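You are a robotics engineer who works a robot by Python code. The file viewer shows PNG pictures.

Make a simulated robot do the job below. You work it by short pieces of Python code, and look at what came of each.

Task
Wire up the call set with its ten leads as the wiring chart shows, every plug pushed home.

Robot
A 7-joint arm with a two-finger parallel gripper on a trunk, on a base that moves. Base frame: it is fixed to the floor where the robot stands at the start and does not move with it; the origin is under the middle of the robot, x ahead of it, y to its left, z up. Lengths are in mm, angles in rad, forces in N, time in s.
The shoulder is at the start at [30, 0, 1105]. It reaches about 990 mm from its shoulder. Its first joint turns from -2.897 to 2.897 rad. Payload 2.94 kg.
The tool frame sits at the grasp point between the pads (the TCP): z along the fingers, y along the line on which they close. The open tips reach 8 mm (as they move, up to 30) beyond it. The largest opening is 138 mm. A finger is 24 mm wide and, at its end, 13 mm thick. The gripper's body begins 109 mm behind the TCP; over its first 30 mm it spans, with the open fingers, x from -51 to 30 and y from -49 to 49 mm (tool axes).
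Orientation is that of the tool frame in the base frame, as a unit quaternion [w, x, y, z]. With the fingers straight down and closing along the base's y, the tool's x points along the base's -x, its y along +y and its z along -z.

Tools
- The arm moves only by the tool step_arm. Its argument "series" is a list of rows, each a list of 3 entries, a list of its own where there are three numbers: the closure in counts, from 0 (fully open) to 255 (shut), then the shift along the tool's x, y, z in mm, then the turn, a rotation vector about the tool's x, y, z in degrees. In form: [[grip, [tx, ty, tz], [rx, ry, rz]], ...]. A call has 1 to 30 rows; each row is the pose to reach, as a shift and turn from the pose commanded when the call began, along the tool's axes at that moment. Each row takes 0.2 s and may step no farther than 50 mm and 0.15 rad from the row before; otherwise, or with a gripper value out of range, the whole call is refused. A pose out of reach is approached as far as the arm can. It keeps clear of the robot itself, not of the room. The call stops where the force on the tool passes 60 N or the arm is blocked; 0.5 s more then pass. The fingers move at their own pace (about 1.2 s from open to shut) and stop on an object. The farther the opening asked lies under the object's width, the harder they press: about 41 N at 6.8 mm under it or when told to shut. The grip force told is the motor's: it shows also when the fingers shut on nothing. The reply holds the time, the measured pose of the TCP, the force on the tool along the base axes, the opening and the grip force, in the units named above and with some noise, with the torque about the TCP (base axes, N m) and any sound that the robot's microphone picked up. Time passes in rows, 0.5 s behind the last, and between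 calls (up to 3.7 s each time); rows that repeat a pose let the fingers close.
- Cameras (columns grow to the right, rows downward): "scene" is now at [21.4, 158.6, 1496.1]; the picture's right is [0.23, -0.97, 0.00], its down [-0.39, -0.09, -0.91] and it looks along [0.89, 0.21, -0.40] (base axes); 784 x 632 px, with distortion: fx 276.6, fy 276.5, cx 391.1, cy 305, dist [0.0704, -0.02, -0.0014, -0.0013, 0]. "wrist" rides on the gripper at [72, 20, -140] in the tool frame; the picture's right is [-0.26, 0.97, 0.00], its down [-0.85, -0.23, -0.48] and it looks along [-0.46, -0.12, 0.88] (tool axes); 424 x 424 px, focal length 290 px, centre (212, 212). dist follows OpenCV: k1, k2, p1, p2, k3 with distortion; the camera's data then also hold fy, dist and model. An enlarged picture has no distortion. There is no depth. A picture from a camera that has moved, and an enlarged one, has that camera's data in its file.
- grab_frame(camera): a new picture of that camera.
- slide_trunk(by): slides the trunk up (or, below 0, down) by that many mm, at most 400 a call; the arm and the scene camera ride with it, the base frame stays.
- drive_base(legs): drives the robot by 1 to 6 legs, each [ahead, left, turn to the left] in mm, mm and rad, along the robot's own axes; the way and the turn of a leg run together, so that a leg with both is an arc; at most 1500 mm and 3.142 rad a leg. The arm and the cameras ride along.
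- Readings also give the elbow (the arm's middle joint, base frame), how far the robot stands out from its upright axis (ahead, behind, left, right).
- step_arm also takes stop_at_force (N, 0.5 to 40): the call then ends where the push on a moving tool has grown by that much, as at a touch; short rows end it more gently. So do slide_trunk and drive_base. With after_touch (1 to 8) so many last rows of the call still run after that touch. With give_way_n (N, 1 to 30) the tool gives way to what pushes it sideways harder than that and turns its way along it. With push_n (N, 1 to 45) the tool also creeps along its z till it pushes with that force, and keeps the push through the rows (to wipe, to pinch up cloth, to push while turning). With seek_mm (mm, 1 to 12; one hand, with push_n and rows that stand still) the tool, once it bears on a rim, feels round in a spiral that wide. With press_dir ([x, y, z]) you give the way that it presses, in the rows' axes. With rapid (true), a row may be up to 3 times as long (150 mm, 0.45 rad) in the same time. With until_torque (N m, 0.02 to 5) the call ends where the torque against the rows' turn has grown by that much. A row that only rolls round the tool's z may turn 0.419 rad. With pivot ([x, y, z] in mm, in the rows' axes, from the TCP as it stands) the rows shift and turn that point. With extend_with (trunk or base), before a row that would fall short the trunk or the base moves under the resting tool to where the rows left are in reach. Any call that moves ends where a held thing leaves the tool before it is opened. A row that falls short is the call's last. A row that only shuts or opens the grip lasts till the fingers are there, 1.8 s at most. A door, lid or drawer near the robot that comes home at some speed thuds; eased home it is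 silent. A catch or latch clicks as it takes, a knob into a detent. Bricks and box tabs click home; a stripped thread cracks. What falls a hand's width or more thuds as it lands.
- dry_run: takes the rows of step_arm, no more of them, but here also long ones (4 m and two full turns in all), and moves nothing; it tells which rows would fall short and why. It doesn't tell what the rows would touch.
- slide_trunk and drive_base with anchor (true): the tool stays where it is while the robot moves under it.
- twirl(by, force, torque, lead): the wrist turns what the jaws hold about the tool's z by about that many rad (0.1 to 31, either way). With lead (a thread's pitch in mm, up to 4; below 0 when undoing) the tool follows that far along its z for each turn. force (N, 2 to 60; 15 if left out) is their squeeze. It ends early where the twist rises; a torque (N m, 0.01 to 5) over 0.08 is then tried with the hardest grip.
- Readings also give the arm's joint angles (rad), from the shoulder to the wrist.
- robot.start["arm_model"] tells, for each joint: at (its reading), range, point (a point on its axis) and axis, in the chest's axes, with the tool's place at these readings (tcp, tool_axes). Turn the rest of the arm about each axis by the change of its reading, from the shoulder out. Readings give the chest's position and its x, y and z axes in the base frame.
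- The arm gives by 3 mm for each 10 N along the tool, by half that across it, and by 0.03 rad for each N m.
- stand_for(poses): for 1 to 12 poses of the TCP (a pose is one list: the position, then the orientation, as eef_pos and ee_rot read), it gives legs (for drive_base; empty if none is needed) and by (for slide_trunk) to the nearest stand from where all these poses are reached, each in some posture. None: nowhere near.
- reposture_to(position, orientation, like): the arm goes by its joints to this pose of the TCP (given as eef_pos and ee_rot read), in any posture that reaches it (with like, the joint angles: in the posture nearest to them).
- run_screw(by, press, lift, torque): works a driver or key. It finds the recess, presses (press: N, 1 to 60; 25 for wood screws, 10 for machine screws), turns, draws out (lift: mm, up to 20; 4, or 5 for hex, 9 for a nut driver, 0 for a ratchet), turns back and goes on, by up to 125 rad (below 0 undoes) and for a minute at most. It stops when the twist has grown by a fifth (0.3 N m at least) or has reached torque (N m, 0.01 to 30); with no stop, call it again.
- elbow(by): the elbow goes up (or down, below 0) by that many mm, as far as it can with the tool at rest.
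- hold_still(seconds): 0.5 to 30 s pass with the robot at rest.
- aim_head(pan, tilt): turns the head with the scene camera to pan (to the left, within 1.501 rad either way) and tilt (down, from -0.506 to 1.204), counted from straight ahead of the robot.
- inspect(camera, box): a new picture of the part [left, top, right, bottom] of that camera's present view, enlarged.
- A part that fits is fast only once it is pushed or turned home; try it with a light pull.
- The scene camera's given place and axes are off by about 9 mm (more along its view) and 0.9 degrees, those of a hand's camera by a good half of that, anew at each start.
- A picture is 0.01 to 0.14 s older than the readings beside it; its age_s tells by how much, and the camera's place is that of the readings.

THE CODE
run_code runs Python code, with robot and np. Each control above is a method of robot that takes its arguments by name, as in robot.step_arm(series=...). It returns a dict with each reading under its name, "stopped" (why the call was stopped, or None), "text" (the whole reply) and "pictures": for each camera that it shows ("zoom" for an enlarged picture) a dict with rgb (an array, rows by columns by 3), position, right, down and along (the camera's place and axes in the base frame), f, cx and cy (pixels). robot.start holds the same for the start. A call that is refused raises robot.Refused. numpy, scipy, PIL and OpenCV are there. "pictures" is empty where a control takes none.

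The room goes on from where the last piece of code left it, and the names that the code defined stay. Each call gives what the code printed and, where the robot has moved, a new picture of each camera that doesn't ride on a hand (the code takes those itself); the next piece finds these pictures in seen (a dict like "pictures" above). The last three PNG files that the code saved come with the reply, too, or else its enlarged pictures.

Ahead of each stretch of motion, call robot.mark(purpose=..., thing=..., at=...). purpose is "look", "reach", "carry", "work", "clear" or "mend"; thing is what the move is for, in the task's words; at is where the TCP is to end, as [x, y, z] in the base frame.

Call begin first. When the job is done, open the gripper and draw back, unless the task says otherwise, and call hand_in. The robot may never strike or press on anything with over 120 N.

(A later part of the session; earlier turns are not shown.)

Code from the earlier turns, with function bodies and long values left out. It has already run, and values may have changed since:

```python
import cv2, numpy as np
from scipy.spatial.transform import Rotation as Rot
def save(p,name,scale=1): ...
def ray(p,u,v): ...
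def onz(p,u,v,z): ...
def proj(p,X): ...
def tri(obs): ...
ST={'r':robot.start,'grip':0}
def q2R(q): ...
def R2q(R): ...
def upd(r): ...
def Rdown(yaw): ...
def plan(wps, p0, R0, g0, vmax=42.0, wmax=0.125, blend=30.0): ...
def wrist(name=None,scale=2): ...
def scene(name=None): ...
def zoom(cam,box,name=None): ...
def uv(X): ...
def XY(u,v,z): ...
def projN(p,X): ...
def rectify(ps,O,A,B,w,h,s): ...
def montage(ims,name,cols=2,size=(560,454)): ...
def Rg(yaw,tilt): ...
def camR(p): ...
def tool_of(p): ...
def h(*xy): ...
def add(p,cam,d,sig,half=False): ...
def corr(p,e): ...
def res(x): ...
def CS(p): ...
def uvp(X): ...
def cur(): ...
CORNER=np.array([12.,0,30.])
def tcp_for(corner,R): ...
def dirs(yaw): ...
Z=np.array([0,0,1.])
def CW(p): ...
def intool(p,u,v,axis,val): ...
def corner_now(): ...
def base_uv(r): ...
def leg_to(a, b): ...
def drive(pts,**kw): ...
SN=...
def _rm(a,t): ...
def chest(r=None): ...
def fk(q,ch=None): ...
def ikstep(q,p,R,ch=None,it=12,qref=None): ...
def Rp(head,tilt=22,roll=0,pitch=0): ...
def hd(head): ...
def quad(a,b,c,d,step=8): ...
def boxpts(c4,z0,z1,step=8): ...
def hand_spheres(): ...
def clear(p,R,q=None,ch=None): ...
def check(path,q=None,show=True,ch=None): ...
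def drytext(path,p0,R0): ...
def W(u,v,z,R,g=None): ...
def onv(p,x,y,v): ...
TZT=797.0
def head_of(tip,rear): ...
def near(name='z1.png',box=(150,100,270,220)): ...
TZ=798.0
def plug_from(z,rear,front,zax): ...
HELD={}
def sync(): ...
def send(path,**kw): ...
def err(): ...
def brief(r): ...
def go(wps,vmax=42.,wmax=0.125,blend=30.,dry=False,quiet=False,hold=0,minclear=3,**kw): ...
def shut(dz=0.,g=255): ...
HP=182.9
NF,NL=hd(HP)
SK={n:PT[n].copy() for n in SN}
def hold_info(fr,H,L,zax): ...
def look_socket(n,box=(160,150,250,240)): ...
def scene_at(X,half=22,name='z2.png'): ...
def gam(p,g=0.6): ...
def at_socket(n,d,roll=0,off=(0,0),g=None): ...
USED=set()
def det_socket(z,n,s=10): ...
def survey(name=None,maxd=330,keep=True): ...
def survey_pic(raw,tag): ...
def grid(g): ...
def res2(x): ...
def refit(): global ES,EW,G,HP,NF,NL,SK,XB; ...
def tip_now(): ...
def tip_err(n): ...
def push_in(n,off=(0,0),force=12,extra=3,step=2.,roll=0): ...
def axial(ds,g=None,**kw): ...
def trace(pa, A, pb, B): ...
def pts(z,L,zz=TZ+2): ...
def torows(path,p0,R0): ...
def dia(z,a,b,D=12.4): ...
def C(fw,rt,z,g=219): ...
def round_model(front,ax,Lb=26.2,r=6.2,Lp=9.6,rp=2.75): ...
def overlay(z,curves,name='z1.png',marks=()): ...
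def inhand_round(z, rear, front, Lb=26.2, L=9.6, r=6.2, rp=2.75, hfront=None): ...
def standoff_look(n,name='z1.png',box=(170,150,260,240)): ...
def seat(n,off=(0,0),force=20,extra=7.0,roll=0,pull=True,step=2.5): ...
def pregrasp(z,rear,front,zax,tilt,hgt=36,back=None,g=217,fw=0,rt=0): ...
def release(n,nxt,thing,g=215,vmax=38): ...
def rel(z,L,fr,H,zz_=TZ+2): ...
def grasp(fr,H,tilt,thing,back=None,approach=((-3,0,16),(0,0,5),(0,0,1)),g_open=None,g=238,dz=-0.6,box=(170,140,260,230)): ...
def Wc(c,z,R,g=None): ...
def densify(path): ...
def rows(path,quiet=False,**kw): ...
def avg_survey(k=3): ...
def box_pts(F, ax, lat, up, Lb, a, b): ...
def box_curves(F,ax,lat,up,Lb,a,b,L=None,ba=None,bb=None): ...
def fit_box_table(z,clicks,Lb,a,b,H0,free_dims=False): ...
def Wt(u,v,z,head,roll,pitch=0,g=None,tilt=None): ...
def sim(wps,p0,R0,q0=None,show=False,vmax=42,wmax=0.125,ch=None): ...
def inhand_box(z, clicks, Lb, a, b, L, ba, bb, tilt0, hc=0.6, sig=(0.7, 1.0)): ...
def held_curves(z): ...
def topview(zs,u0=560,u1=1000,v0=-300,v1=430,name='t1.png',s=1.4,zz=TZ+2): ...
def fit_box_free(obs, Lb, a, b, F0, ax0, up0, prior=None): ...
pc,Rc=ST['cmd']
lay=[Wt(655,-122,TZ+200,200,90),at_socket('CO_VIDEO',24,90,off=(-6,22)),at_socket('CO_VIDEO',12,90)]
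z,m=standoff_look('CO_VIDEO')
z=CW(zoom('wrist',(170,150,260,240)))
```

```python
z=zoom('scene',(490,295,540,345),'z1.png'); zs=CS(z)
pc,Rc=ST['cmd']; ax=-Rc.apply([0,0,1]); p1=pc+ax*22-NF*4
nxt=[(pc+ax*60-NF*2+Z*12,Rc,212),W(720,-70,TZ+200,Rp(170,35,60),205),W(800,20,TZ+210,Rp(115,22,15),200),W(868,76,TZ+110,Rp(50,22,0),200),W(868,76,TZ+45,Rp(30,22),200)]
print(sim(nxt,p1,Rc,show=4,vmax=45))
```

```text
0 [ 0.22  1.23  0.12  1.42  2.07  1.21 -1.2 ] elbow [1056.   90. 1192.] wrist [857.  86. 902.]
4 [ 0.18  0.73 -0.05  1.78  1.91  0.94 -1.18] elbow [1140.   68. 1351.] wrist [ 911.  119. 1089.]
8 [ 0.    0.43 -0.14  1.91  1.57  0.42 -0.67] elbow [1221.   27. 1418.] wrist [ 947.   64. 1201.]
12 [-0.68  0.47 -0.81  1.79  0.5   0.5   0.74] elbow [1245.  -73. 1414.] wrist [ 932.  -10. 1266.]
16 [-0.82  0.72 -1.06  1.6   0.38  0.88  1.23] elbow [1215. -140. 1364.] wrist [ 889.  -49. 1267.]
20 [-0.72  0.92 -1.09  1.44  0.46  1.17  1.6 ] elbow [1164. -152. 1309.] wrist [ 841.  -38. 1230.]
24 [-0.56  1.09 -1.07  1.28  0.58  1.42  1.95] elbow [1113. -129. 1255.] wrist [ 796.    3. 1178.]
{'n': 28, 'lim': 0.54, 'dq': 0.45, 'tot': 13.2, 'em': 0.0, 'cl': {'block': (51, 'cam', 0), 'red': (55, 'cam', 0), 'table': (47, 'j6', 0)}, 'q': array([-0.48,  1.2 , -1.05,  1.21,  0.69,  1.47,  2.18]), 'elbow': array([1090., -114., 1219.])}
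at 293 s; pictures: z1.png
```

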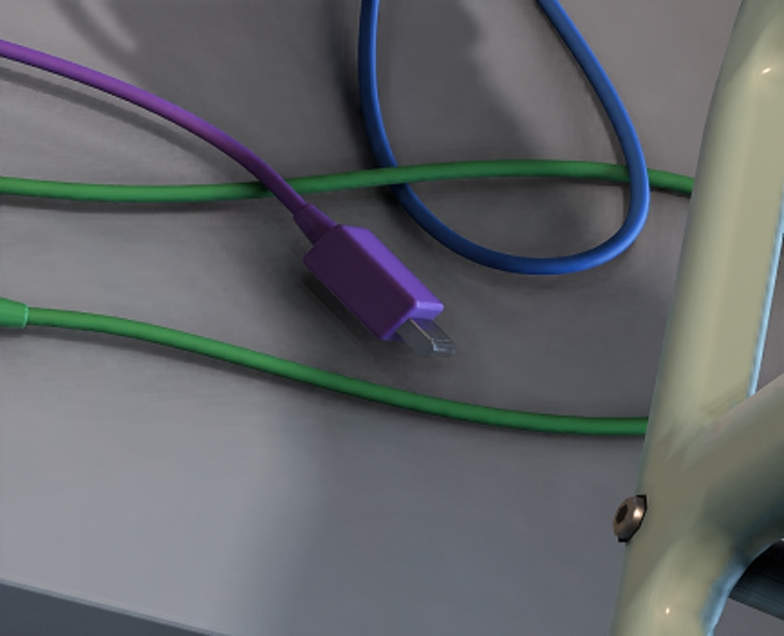

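```python
pc,Rc=ST['cmd']; ax=-Rc.apply([0,0,1]); p1=pc+ax*22-NF*4
Rg=Rp(HP,28); cg=SK['CO_VIDEO']-NF*24.0-Z*11; pg=tcp_for(cg,Rg); zg=Rg.apply([0,0,1])
Rm_=Rp(HP,38,45)
nxt=[(pc+ax*45-NF*2+Z*10,Rc,210),(tcp_for(cg-Rm_.apply([0,0,1])*70,Rm_),Rm_,205),(pg-zg*48,Rg,203)]
print(sim(nxt+[(pg,Rg,203)],p1,Rc,show=3,vmax=38))
r=release('CO_VIDEO',nxt,'purple plug in COMPUTER VIDEO, to hold it from above'); USED.discard('CO_VIDEO')
z=near(box=(150,110,270,230)); wrist('w1.png'); zoom('scene',(420,190,600,370),'z2.png');
```

```text
0 [ 0.21  1.24  0.12  1.4   2.08  1.2  -1.2 ] elbow [1055.   87. 1190.] wrist [853.  82. 902.]
3 [ 0.14  1.03 -0.01  1.5   1.94  1.01 -1.21] elbow [1077.   63. 1261.] wrist [849.  88. 994.]
6 [ 0.    0.87 -0.14  1.52  1.71  0.78 -1.12] elbow [1105.   24. 1312.] wrist [ 841.   62. 1083.]
9 [-0.26  0.82 -0.33  1.4   1.26  0.6  -0.71] elbow [1124.  -43. 1325.] wrist [ 819.  -19. 1152.]
12 [-0.56  0.97 -0.68  1.14  0.81  0.73 -0.2 ] elbow [1131. -127. 1288.] wrist [ 792. -125. 1194.]
15 [-0.55  1.15 -0.75  0.89  0.73  0.81 -0.06] elbow [1106. -139. 1227.] wrist [ 762. -162. 1158.]
{'n': 16, 'lim': 0.78, 'dq': 0.19, 'tot': 6.8, 'em': 0.0, 'cl': {'block': (52, 'cam', 0), 'red': (44, 'cam', 8), 'table': (47, 'j6', 0)}, 'q': array([-0.55,  1.15, -0.75,  0.89,  0.73,  0.81, -0.06]), 'elbow': array([1106., -139., 1227.])}
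rows 20 clear {'stack': (24, 'finger', 0), 'block': (50, 'cam', 3), 'red': (45, 'cam', 12), 'table': (39, 'j6', 0)} limit margin 0.75 ikerr 0.000 q end [-0.61  1.04 -0.77  1.02  0.71  0.82 -0.09] elbow [1129.1 -145.6 1266.4]
t 297.5 F uvz [-0.   0.9  0. ] T [0.01, 0.0, 0.0] open 27.5 gf 0.2 J [-0.611, 1.028, -0.764, 1.023, 0.703, 0.824, -0.079] stopped None
(array([ 4. , -1.7,  2. ]), array([-0.14, -0.01,  0.09]))
at 297 s; pictures: scene, z1.png, w1.png, z2.png
```

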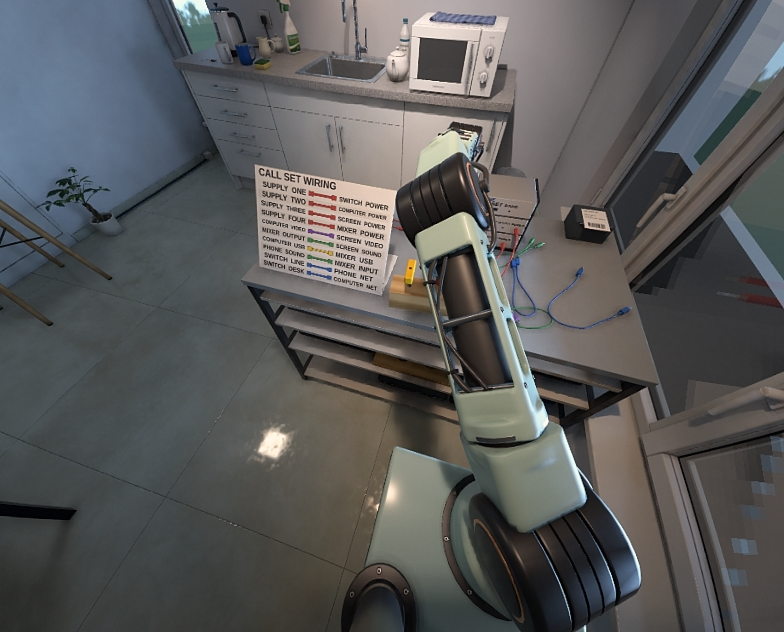

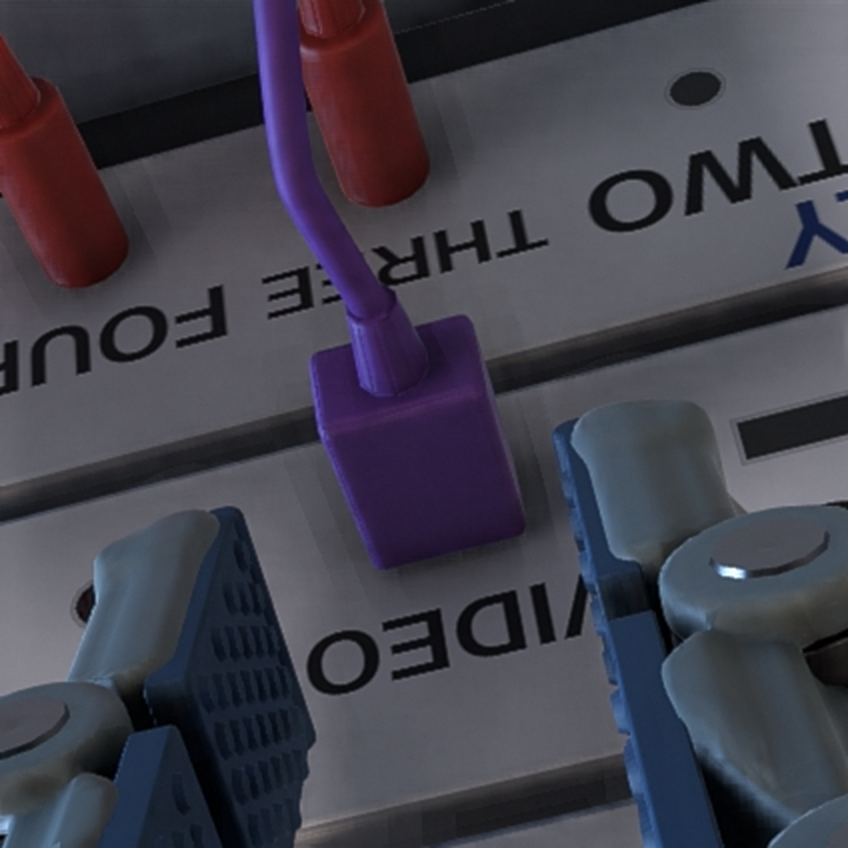

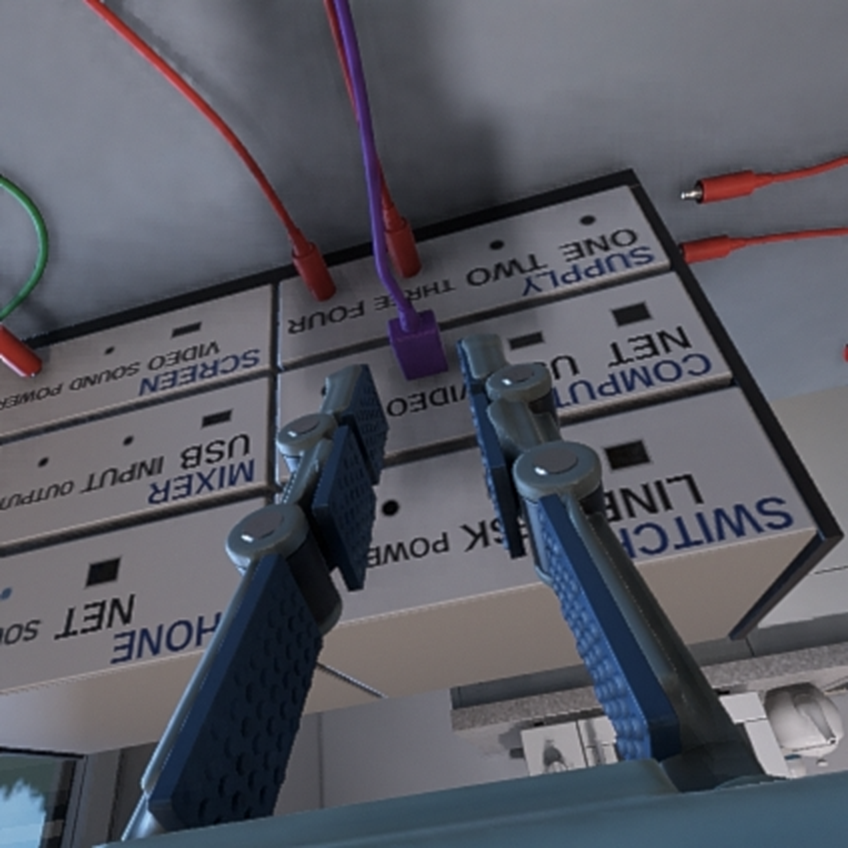

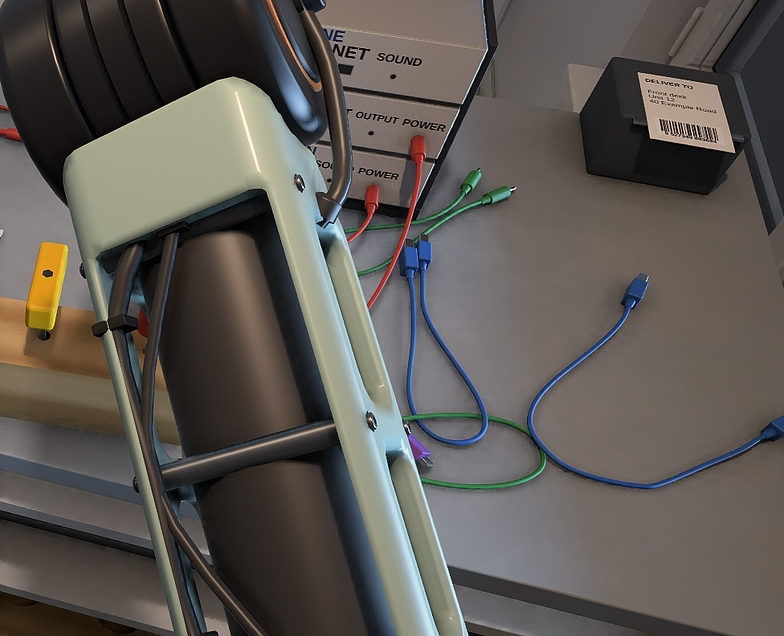

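```python
o=survey(); print(o.mean(0))
robot.mark(purpose='reach',thing='purple plug in COMPUTER VIDEO',at=list(pg))
pc,Rc=ST['cmd']; pm,Rm=cur(); lat=(pc-pm)@NL*0.5+o.mean(0)[0]
pg2=pg+NL*lat
rows([(pg2-zg*d,Rg,203) for d in (36,20,8,1,0,0)]); print(err())
o=survey(); m=o.mean(0); e=corner_now()-cg; print('corner err fwd,left,up',np.round([e@NF,e@NL-m[0],e[2]-m[1]],2))
z=near(box=(170,140,260,230))
```

```text
PH_NET left -1.75 up -1.95 size 13.4 9.4
   CO_NET left 0.55 up -2.45 size 13.4 9.4
   MI_USB left -1.35 up -2.50 size 13.8 6.0
   MI_INPUT left -1.75 up -2.55 size 4.9 4.7
   MI_OUTPUT left -1.95 up -2.55 size 4.9 4.7
   ONE left 0.65 up -3.15 size 7.1 6.9
   TWO left 0.15 up -3.15 size 7.1 6.9
[-0.7786 -2.6143]
t 298.8 F uvz [0.5 0.8 0.6] T [-0.03, 0.01, 0.0] open 27.5 gf 0.1 J [-0.555, 1.159, -0.766, 0.895, 0.757, 0.817, -0.07] stopped None
(array([ 1.6, -2.8,  0.9]), array([-0.27, -0.02,  0.07]))
   SW_LINE left 1.25 up -1.45 size 13.4 9.4
   CO_NET left 1.60 up -1.80 size 13.3 9.3
   MI_USB left 0.70 up -1.80 size 13.7 6.0
   MI_INPUT left 0.65 up -1.90 size 4.9 4.8
   ONE left 1.75 up -2.25 size 7.1 6.9
   TWO left 1.45 up -2.25 size 7.1 6.9
   SC_VIDEO left 0.70 up -2.05 size 15.6 5.9
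   SC_SOUND left 0.70 up -2.10 size 4.8 4.6
corner err fwd,left,up [-1.42  0.21  2.88]
at 299 s; pictures: scene, z1.png
```

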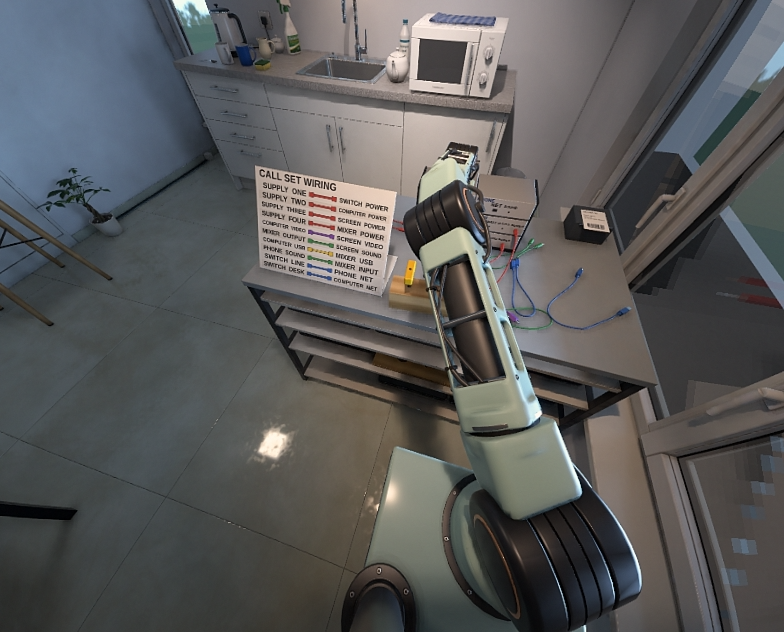

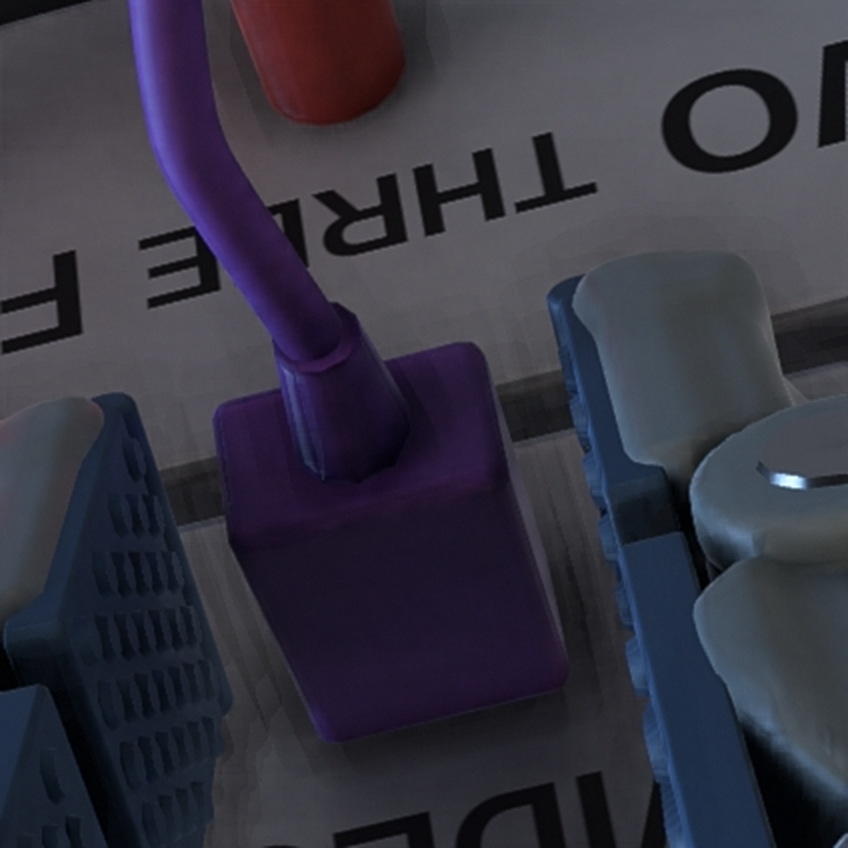

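```python
def survey3(target=None,show=True,maxd=330):
    w=CW(wrist()); A=np.zeros((3,3)); b=np.zeros(3); obs=[]
    for n in SN:
        if n in USED or n==target and False: continue
        d=SK[n]-w['position']
        if d@w['along']<50 or np.linalg.norm(d)>maxd: continue
        u,v=proj(w,SK[n])
        if not(14<u<410 and 14<v<380): continue
        u=np.clip(u,35,389);v=np.clip(v,35,389)
        z=CW(zoom('wrist',[u-35,v-35,u+35,v+35])); res_,im=det_socket(z,n)
        if res_:
            o=z['position']; dd=res_[0]-o; dd/=np.linalg.norm(dd); M=np.eye(3)-np.outer(dd,dd); obs.append((n,M,o)); A+=M; b+=M@(o-SK[n])
    if not obs: return np.zeros(3)
    A+=np.outer(NF,NF)*0.01
    dl=np.linalg.solve(A,b); rs={n:round(float(np.linalg.norm(M@(SK[n]+dl-o))),2) for n,M,o in obs}
    out=np.array([dl@NF,dl@NL,dl[2]])
    if show: print('panel offset fwd,left,up',out.round(2),rs)
    return out
def vec3(m): return NF*m[0]+NL*m[1]+Z*m[2]
m3=survey3()
pc,Rc=ST['cmd']
rows([(pc,Rc,255)]*2+[(pc,Rc,255)])
m3=survey3(); p,R=cur()
tipw=SK['CO_VIDEO']+vec3(m3)+NF*10.0; t=R.inv().apply(tipw-p); a=R.inv().apply(NF); print(t,a); t[1]=0; a[1]=0; a/=np.linalg.norm(a); tl=np.arctan2(a[2],-a[0])
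HELD.clear(); HELD.update(tip=t,L=10.0,tilt=float(np.degrees(tl)),ax=a,up=np.array([-np.sin(tl),0,-np.cos(tl)]),kind='box',dims=(25,17.7,12.2,10,14.5,4.7)); print(HELD)
z=CW(zoom('wrist',(170,140,260,230))); overlay(z,held_curves(z),'z2.png')
robot.mark(purpose='work',thing='draw the purple plug out of COMPUTER VIDEO',at=list(pc-NF*22))
r=axial([-2,-4,-6,-8,-10,-13,-17,-22,-22],stop_at_force=30); print(tip_err('CO_VIDEO'))
z=CW(zoom('wrist',(170,140,260,230))); overlay(z,held_curves(z),'z1.png')
```

```text
panel offset fwd,left,up [-0.71  1.29 -1.34] {'SW_LINE': 0.25, 'CO_NET': 0.04, 'MI_USB': 0.14, 'MI_INPUT': 0.08, 'ONE': 0.16, 'TWO': 0.1, 'SC_VIDEO': 0.05, 'SC_SOUND': 0.15}
t 300.0 F uvz [-0.6 -0.2 -0.3] T [-0.02, 0.0, 0.02] open 18.5 gf 41.0 J [-0.555, 1.159, -0.766, 0.895, 0.757, 0.815, -0.07] stopped None
   >> mean force: [-0.19, -0.14, -0.17]
panel offset fwd,left,up [-0.61  1.28 -1.4 ] {'SW_LINE': 0.22, 'CO_NET': 0.03, 'MI_USB': 0.09, 'MI_INPUT': 0.03, 'ONE': 0.18, 'TWO': 0.1, 'SC_VIDEO': 0.07, 'SC_SOUND': 0.15}
[-22.7406  -0.0512  38.5675] [-0.8827 -0.0014  0.4699]
{'tip': array([-22.7406,   0.    ,  38.5675]), 'L': 10.0, 'tilt': 28.026380574113514, 'ax': array([-0.8827,  0.    ,  0.4699]), 'up': array([-0.4699,  0.    , -0.8827]), 'kind': 'box', 'dims': (25, 17.7, 12.2, 10, 14.5, 4.7)}
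t 302.1 F uvz [-1.   0.7 -0.2] T [0.03, -0.02, 0.03] open 18.5 gf 40.4 J [-0.609, 1.086, -0.75, 1.058, 0.761, 0.74, -0.12] stopped None
   >> heard: pop
[-12.62   0.75   0.48]
at 302 s; pictures: scene, z2.png, z1.png
```

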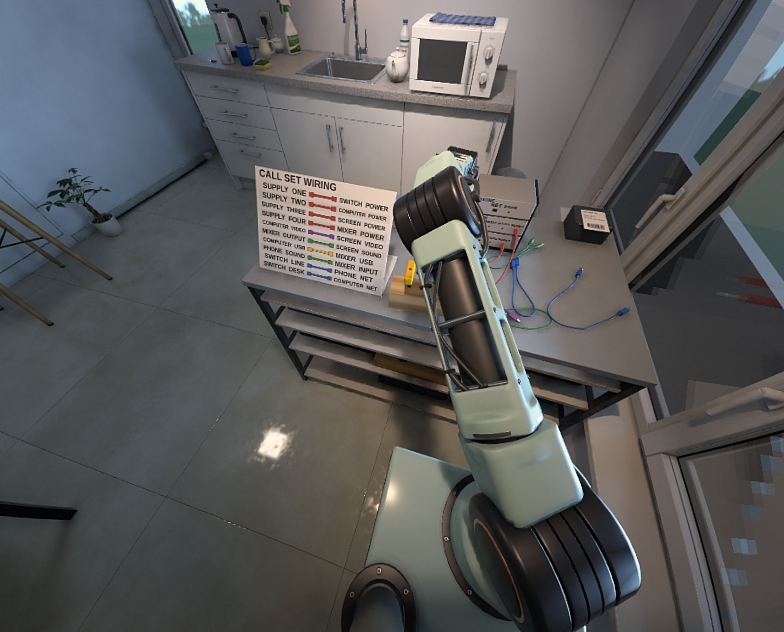

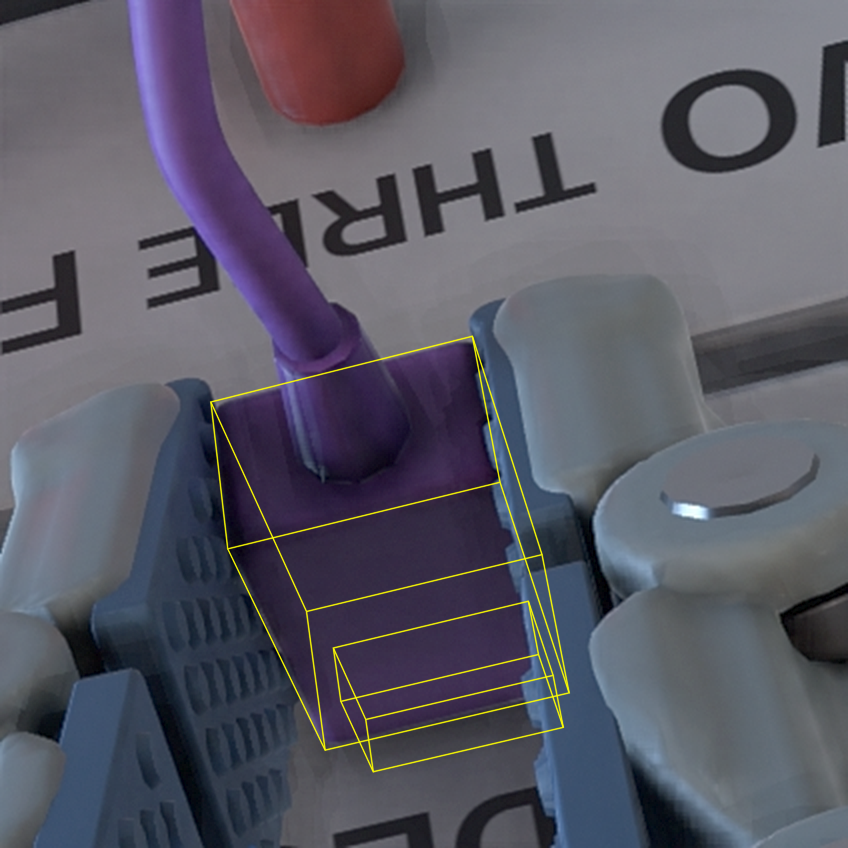

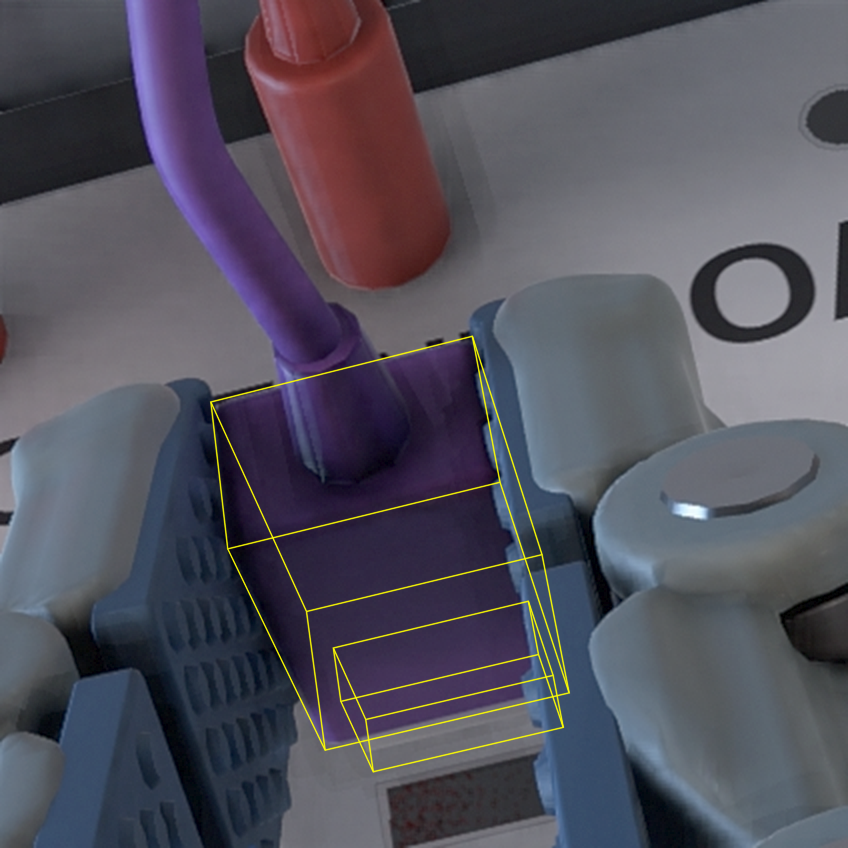

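```python
wps=[at_socket('SC_VIDEO',16,off=(30,52)),at_socket('SC_VIDEO',14,off=(2,14)),at_socket('SC_VIDEO',12)]
robot.mark(purpose='carry',thing='purple plug to SCREEN VIDEO',at=list(wps[-1][0]))
go(wps,vmax=28,blend=20,hold=2)
def look3(n,name='z1.png',box=(170,150,260,240)):
    m3=survey3(); z=CW(zoom('wrist',box)); overlay(z,held_curves(z),name,marks=[SK[n]+vec3(m3)])
    print('tip vs socket',(tip_err(n)-m3).round(2)); return z,m3
def seat(n,m3,force=20,extra=7.0,roll=0,pull=True,step=2.5,back=1.5):
    e=tip_err(n)-m3; L=HELD['L']
    pc,Rc=ST['cmd']; pm,Rm=cur(); g=ST['grip']
    Rt=Rp(HP,HELD['tilt'],roll); R=Rt*Rm.inv()*Rc
    tipc=pc+Rc.apply(HELD['tip'])-vec3(e)
    T_=lambda d:(tipc+NF*d-R.apply(HELD['tip']),R,g)
    ds=[min(e[0]+4,-5),-3]+list(np.arange(-1.2,L+extra-1,step))+[L+extra,L+extra]
    robot.mark(purpose='work',thing='push the plug home in '+n,at=list(T_(L)[0]))
    r=rows([T_(d) for d in ds],stop_at_force=force); e1=tip_err(n)-m3; snap='snap' in r['text'] or 'click' in r['text']
    print('pushed: tip',e1.round(2),'SNAP' if snap else 'no snap')
    if snap and pull:
        r=rows([T_(L+2),T_(L-back+0.3),T_(L-back),T_(L-back)]); e2=tip_err(n)-m3; print('pulled: tip',e2.round(2),'force along',round(float(np.array(r['wrist_force'])@NF),1),'POP' if 'pop' in r['text'] else '')
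    return snap
z,m3=look3('SC_VIDEO'); wrist('w1.png');
```

```text
rows 9 clear {'stack': (38, 'finger', 0), 'red': (55, 'cam', 1), 'table': (55, 'finger', 6)} limit margin 0.97 ikerr 0.000 q end [-0.41  1.09 -0.62  1.17  0.85  0.59 -0.42] elbow [1094.4  -94.8 1247.9]
t 304.5 F uvz [-0.5  0.3 -0.8] T [0.0, -0.05, 0.0] open 18.5 gf 40.6 J [-0.412, 1.079, -0.607, 1.19, 0.845, 0.586, -0.415] stopped None
   >> mean force: [0.01, -0.02, 0.25]
panel offset fwd,left,up [-1.   -1.68  0.05] {'CO_POWER': 0.12, 'MI_INPUT': 0.12}
tip vs socket [-12.87   4.59   0.29]
at 305 s; pictures: scene, z1.png, w1.png
```

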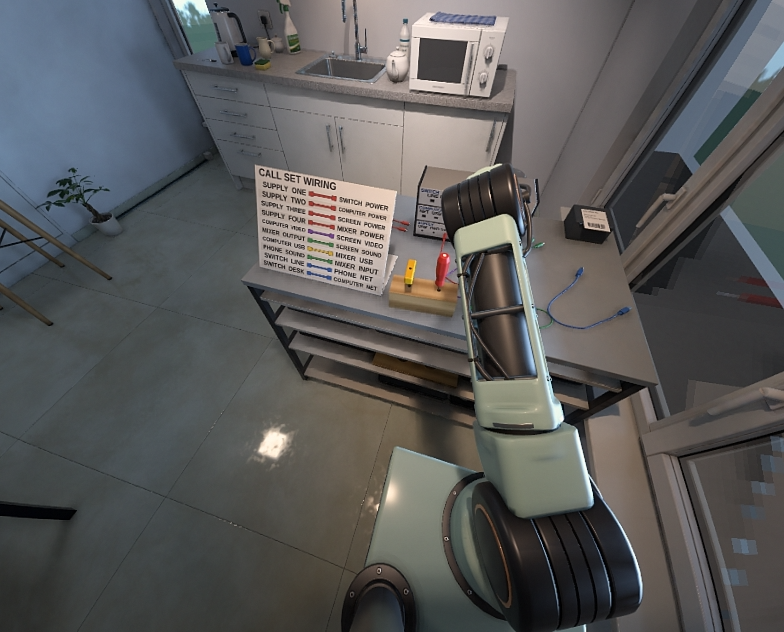

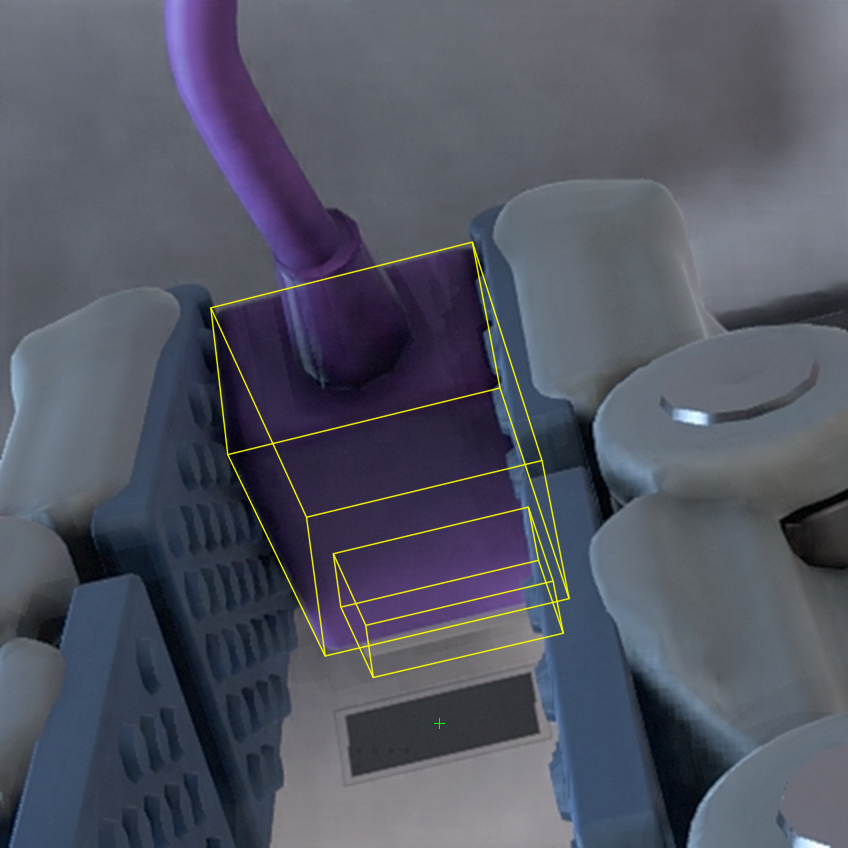

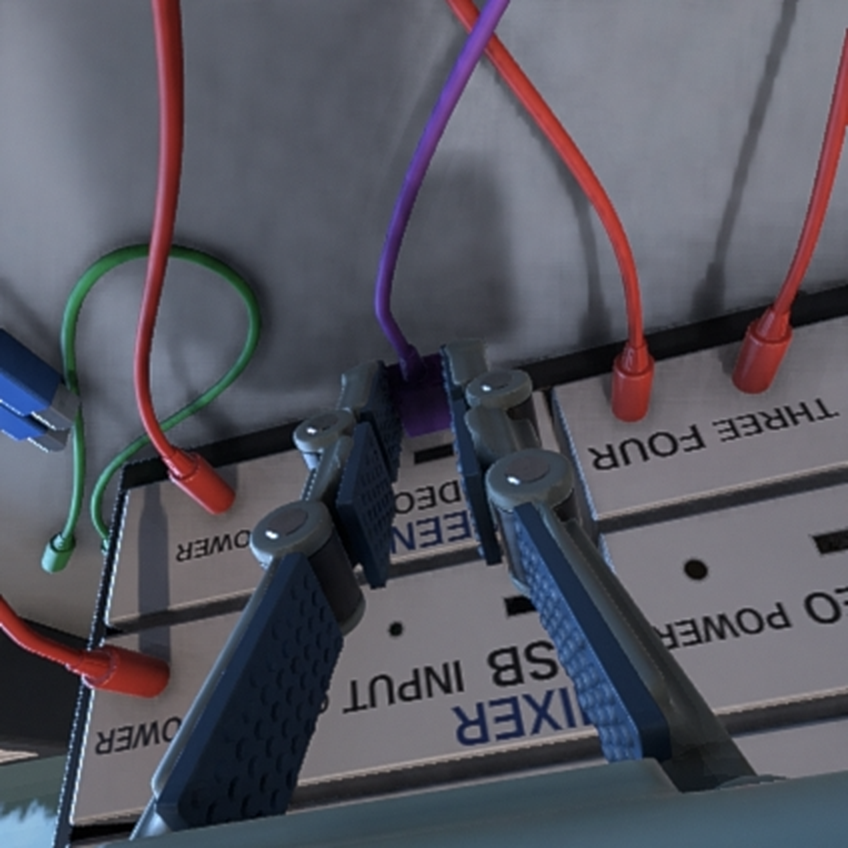

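```python
def closein(n,m3,d=4.0,roll=0,gain=0.85):
    e=tip_err(n)-m3; pc,Rc=ST['cmd']; pm,Rm=cur(); g=ST['grip']
    R=Rp(HP,HELD['tilt'],roll)*Rm.inv()*Rc
    t0=pc+Rc.apply(HELD['tip']); t1=t0-vec3([e[0]+d,e[1]*gain,e[2]*gain])
    robot.mark(purpose='carry',thing='plug to the mouth of '+n,at=list(t1-R.apply(HELD['tip'])))
    rows([(t-R.apply(HELD['tip']),R,g) for t in (t0+(t1-t0)*0.7,t1,t1)],quiet=True)
    return look3(n)
z,m3=closein('SC_VIDEO',m3)
if np.abs((tip_err('SC_VIDEO')-m3)[1:]).max()<2: ok=seat('SC_VIDEO',m3)
```

```text
panel offset fwd,left,up [-1.55  0.63  0.15] {'CO_POWER': 0.04, 'MI_INPUT': 0.04}
tip vs socket [-3.3  -1.42  0.23]
t 307.6 F uvz [14.3 -0.3  0.6] T [0.12, -0.23, 0.03] open 18.5 gf 40.9 J [-0.372, 1.164, -0.637, 1.011, 0.808, 0.684, -0.333] stopped None
   >> heard: snap
pushed: tip [12.6   0.12  0.8 ] SNAP
t 308.5 F uvz [-5.8 -0.4  0. ] T [-0.02, 0.01, 0.05] open 18.5 gf 40.1 J [-0.38, 1.141, -0.625, 1.056, 0.815, 0.642, -0.356] stopped None
pulled: tip [10.81 -0.7  -0.01] force along 5.8
at 309 s; pictures: scene, z1.png
```

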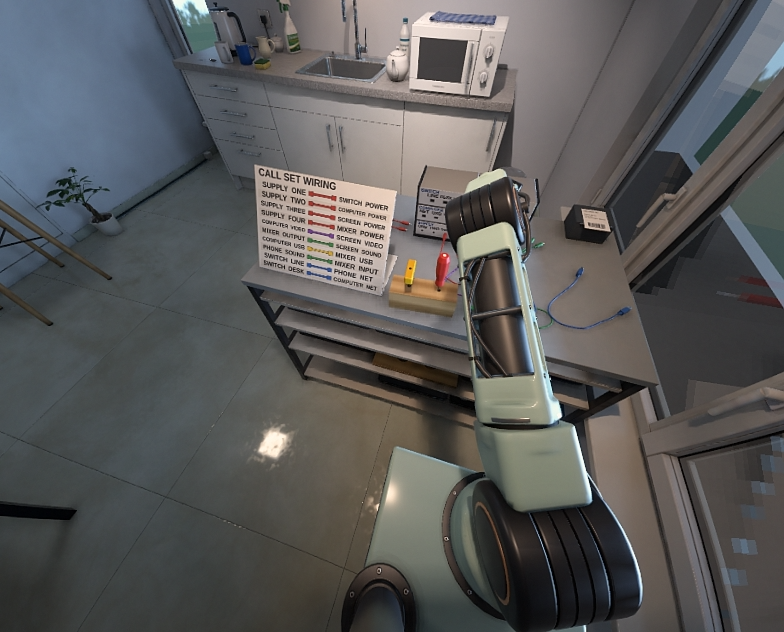

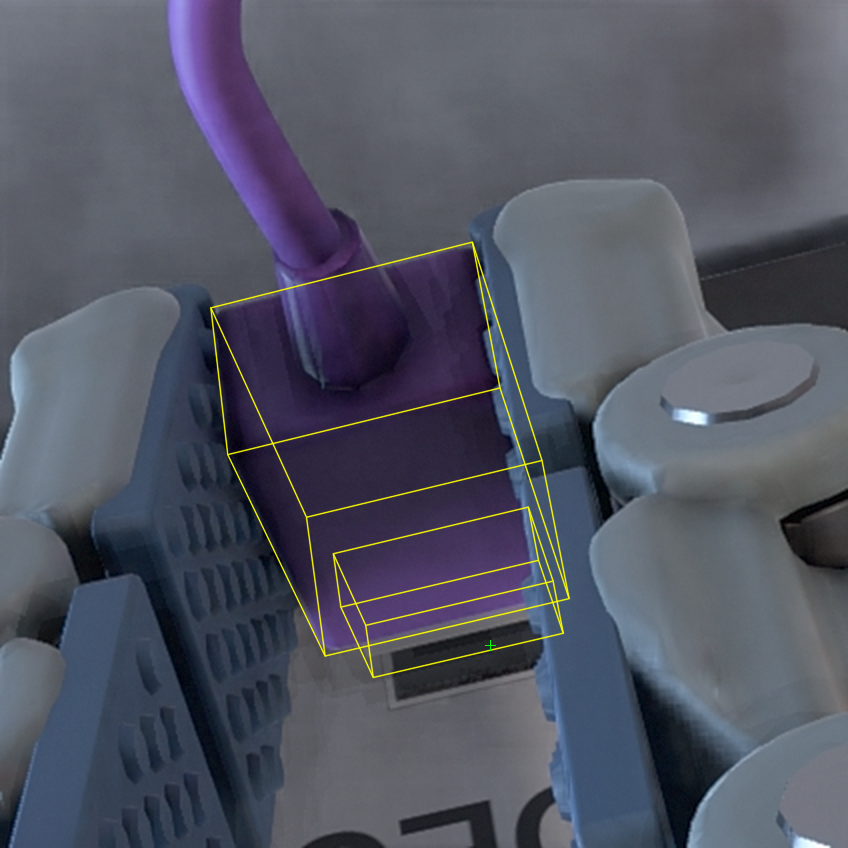

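```python
nxt=[W(700,-40,TZ+140,Rp(170,26),205),W(810,30,TZ+180,Rp(110,26),205),W(870,70,TZ+130,Rp(60,30),208)]
r=release('SC_VIDEO',nxt,'free purple plug',g=203,vmax=42)
w=CW(wrist('w1.png')); zoom('scene',(420,210,600,390),'z2.png');
```

```text
rows 25 clear {'stack': (16, 'finger', 0), 'red': (60, 'cam', 5), 'table': (55, 'finger', 0)} limit margin 0.48 ikerr 0.000 q end [-0.71  1.25 -1.38  1.26  0.69  1.53  1.66] elbow [1126.6 -180.5 1211. ]
t 314.2 F uvz [-0.6  0.1  0.2] T [-0.01, -0.02, -0.01] open 26.4 gf 0.1 J [-0.717, 1.265, -1.396, 1.264, 0.707, 1.538, 1.649] stopped None
(array([ 1.7, -0.6, -0.1]), array([-0.15,  0.18, -0.11]))
at 314 s; pictures: scene, w1.png, z2.png
```

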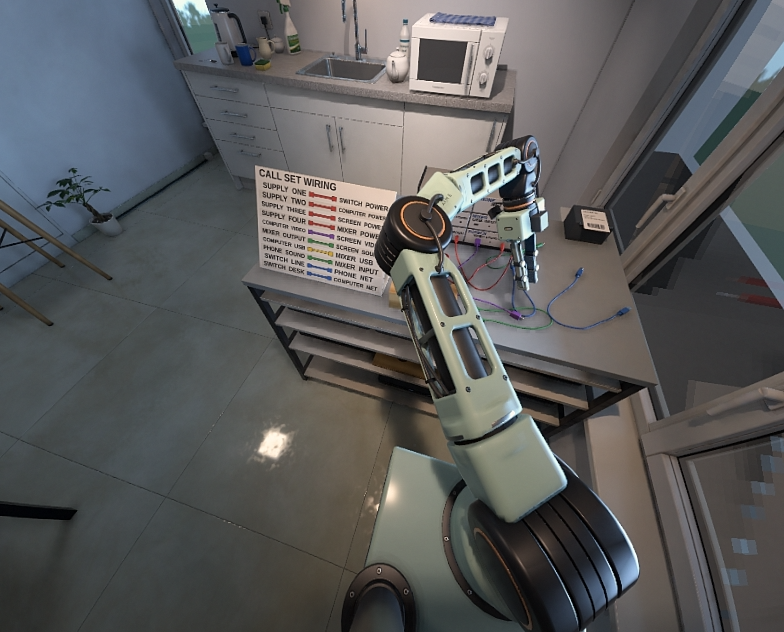

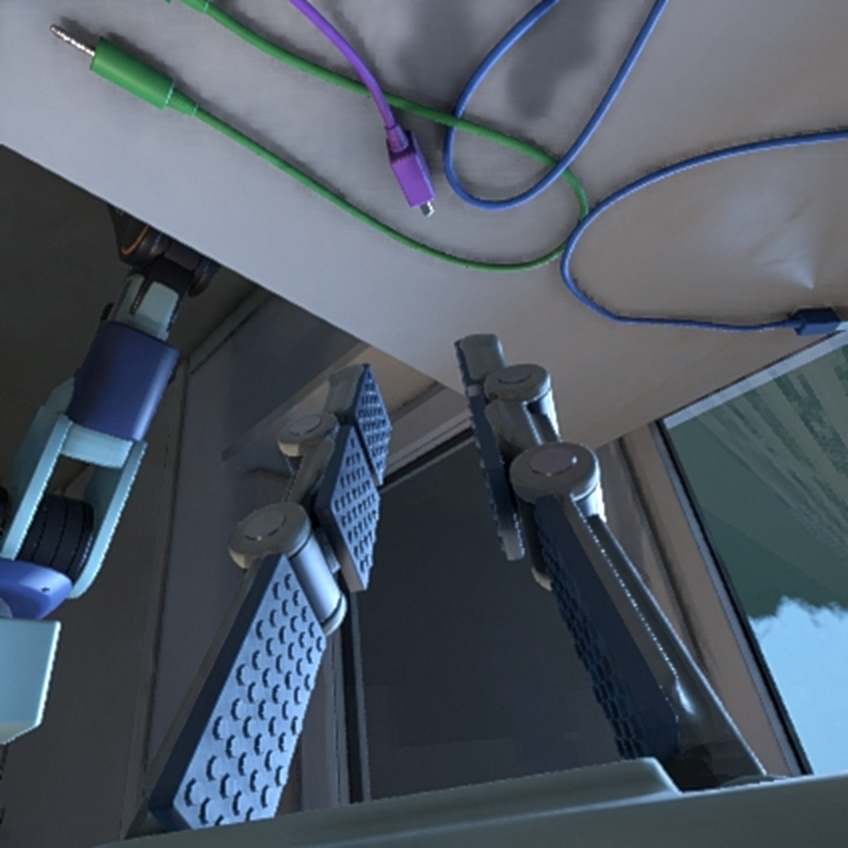

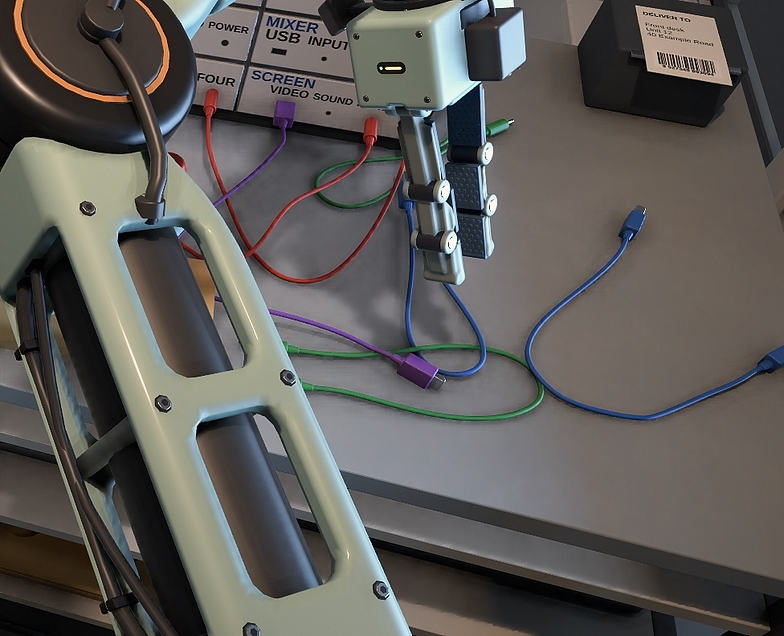

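```python
z=near(box=(165,40,255,130))
```

```text
at 314 s; pictures: z1.png
```

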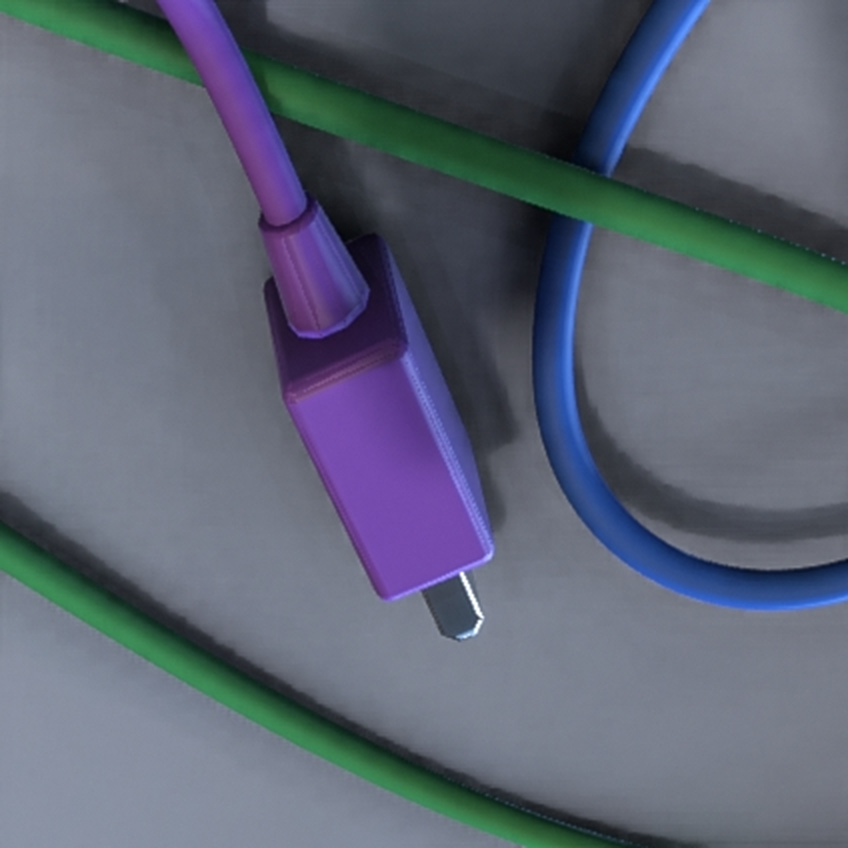

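```python
cl={'rtr':(283,402),'rtl':(409,349),'ftr':(381,603),'ftl':(496,558),'rbr':(262,281),'rbl':(380,230)}
fr,H,mb=fit_box_table(z,cl,25,12.2,17.7,55)
rel(z,[(590,170),(553,330),(570,470),(650,570)],fr,H,TZ+3); rel(z,[(300,95),(420,140),(580,190)],fr,H,TZ+4); rel(z,[(100,610),(300,740),(500,830)],fr,H)
R=Rp(H,45); f_,l_=hd(H); b=fr-f_*21; b[2]=TZT+5; p0=tcp_for(b,R)
HELD.update(tip=R.inv().apply(fr+f_*10-p0),tilt=45.)
pre=[(p0+Z*45-f_*12,R,None),(p0,R,None)]
car=[Wt(885,90,TZ+90,H,0),Wt(840,60,TZ+200,100,10),Wt(740,-40,TZ+230,160,55),Wt(660,-135,TZ+160,183,90),at_socket('CO_VIDEO',24,90,off=(-4,14)),at_socket('CO_VIDEO',12,90)]
print(sim(pre+car,*ST['cmd'],show=4))
```

```text
front [878.5 104.5 806.4] head 67.7 dz -0.5 dims [25.  12.2 17.7] rms 3.4
[(-24.4, -26.0), (-11.1, -17.9), (3.9, -14.8), (18.8, -18.8)] (fwd,right)
[(-42.2, -4.5), (-34.1, -12.8), (-23.7, -24.6)] (fwd,right)
[(-1.4, 35.1), (23.1, 22.9), (45.2, 7.1)] (fwd,right)
0 [-0.73  1.32 -1.39  1.25  0.69  1.52  1.66] elbow [1125. -188. 1190.] wrist [ 796.  -66. 1170.]
4 [-0.77  1.52 -1.35  1.19  0.65  1.46  1.71] elbow [1128. -207. 1118.] wrist [ 794. -115. 1060.]
8 [-1.04  1.33 -1.47  1.48  0.57  1.21  1.45] elbow [1205. -262. 1190.] wrist [ 868. -160. 1172.]
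12 [-1.27  1.07 -1.49  1.84  0.67  0.69  1.11] elbow [1284. -268. 1275.] wrist [ 962. -138. 1222.]
16 [-0.95  0.4  -0.89  2.13  0.77 -0.08  0.56] elbow [1291.  -88. 1429.] wrist [1020.  -56. 1208.]
20 [ 0.24  0.36  0.21  2.21 -0.48 -0.56  1.31] elbow [1245.   55. 1431.] wrist [1025.   38. 1157.]
24 [ 0.44  0.81  0.34  1.91 -0.99 -0.92  1.65] elbow [1137.  130. 1330.] wrist [ 944.   87. 1040.]
28 [ 0.36  1.26  0.38  1.42 -1.2  -1.04  1.85] elbow [1063.  129. 1185.] wrist [854.  65. 909.]
{'n': 30, 'lim': 0.35, 'dq': 0.51, 'tot': 16.9, 'em': 0.0, 'cl': {'red': (14, 'fore', 3), 'block': (51, 'cam', 29), 'table': (43, 'j6', 29)}, 'q': array([ 0.34,  1.31,  0.38,  1.36, -1.21, -1.03,  1.87]), 'elbow': array([1058.,  123., 1169.])}
at 314 s; pictures: none, as the robot has not moved
```

```python
def posture(p,R,q0,j3=0.0):
    q=np.array(q0,float)
    for i in range(25): q,_=ikstep(q,p,R,qref=np.r_[q[:2],j3,q[3:]])
    q,e=ikstep(q,p,R); return q
def jsim(qa,qb,n=20,show=True):
    cl={}; T=[]
    for s_ in np.linspace(0,1,n):
        q=qa+(qb-qa)*s_; p,Rm,_,_=fk(q); R=Rot.from_matrix(Rm); T.append(uvp(p+R.apply(CORNER)))
        for k,v in clear(p,R,q).items():
            if k not in cl or v[0]<cl[k][0]: cl[k]=v+(round(s_,2),)
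    if show: print({k:v for k,v in cl.items() if v[0]<90}); print(np.array(T)[::max(1,n//6)].round().tolist())
    return cl
qa=np.array(ST['r']['joint angles']); ppre=p0+Z*50-f_*12
qb=posture(ppre,R,qa,-0.7); print(qa,qb.round(2),uvp(fk(qb)[2][3])); jsim(qa,qb)
print(sim([(p0,R,None)]+car,ppre,R,qb,show=5))
```

```text
[-0.717  1.265 -1.396  1.264  0.707  1.538  1.649] [-0.55  1.17 -0.7   1.16 -0.03  1.37  2.09] [1105.6 -142.  1223.1]
{'red': (49, 'palm', np.float64(1.0)), 'table': (75, 'finger', np.float64(1.0))}
[[870.0, 69.0, 928.0], [879.0, 78.0, 912.0], [885.0, 83.0, 897.0], [887.0, 86.0, 884.0], [885.0, 86.0, 873.0], [879.0, 83.0, 863.0], [870.0, 77.0, 855.0]]
0 [-0.55  1.19 -0.69  1.17 -0.03  1.33  2.1 ] elbow [1102. -142. 1214.] wrist [ 790. -111. 1054.]
5 [-0.74  0.94 -0.76  1.41 -0.17  1.2   2.02] elbow [1168. -168. 1299.] wrist [ 848. -154. 1155.]
10 [-1.02  0.58 -0.9   1.86 -0.45  0.6   1.98] elbow [1272. -145. 1394.] wrist [ 965. -135. 1222.]
15 [-1.03  0.48 -1.07  2.18 -0.64 -0.28  1.98] elbow [1288. -115. 1417.] wrist [1027.  -30. 1198.]
20 [-0.55  0.73 -0.82  2.09 -0.74 -1.18  2.02] elbow [1172.  -92. 1357.] wrist [ 989.   69. 1104.]
25 [-0.22  1.22 -0.5   1.52 -0.67 -1.54  2.21] elbow [1061.  -44. 1202.] wrist [870.  79. 934.]
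{'n': 28, 'lim': 0.35, 'dq': 0.2, 'tot': 10.6, 'em': 0.0, 'cl': {'block': (51, 'cam', 27), 'red': (33, 'cam', 6), 'table': (36, 'j6', 27)}, 'q': array([-0.21,  1.33, -0.47,  1.36, -0.62, -1.47,  2.21]), 'elbow': array([1052.,  -43., 1161.])}
at 314 s; pictures: none, as the robot has not moved
```

```python
def wxyz(R): x,y,z_,w_=R.as_quat(); return [float(w_),float(x),float(y),float(z_)]
def repo(p,R,q):
    r=upd(robot.reposture_to(position=[float(a) for a in p],orientation=wxyz(R),like=[float(a) for a in q])); brief(r); sync(); return r
robot.mark(purpose='reach',thing='free purple plug',at=list(ppre))
r=repo(ppre,R,qb); print(r['text'][-300:]); print(cur()[0]-ppre)
z=near(box=(150,100,270,220)); overlay(z,box_curves(*mb,10,4.7,14.5),'z2.png')
```

```text
t 316.0 F uvz [0.  0.3 0.3] T [-0.01, -0.01, 0.0] open 26.4 gf 0.1 J [-0.55, 1.171, -0.696, 1.154, -0.031, 1.368, 2.094] stopped None
1.5, 1224.8]
trunk travel left (down, up): [-325.0, 129.0]
robot x, y, heading: [1333.0, 520.8, -2.751]
stands out: [699.0, 283.0, 283.0, 283.0]
chest position: [1335.3, 525.5, 1107.2]
chest axes: [[-0.9248, -0.3806, 0.0002], [0.3806, -0.9248, 0.0], [0.0002, 0.0, 1.0]]
head pan, tilt: [0.251, 0.902]
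[-0.4913  0.6618 -0.8632]
at 316 s; pictures: scene, z1.png, z2.png
```

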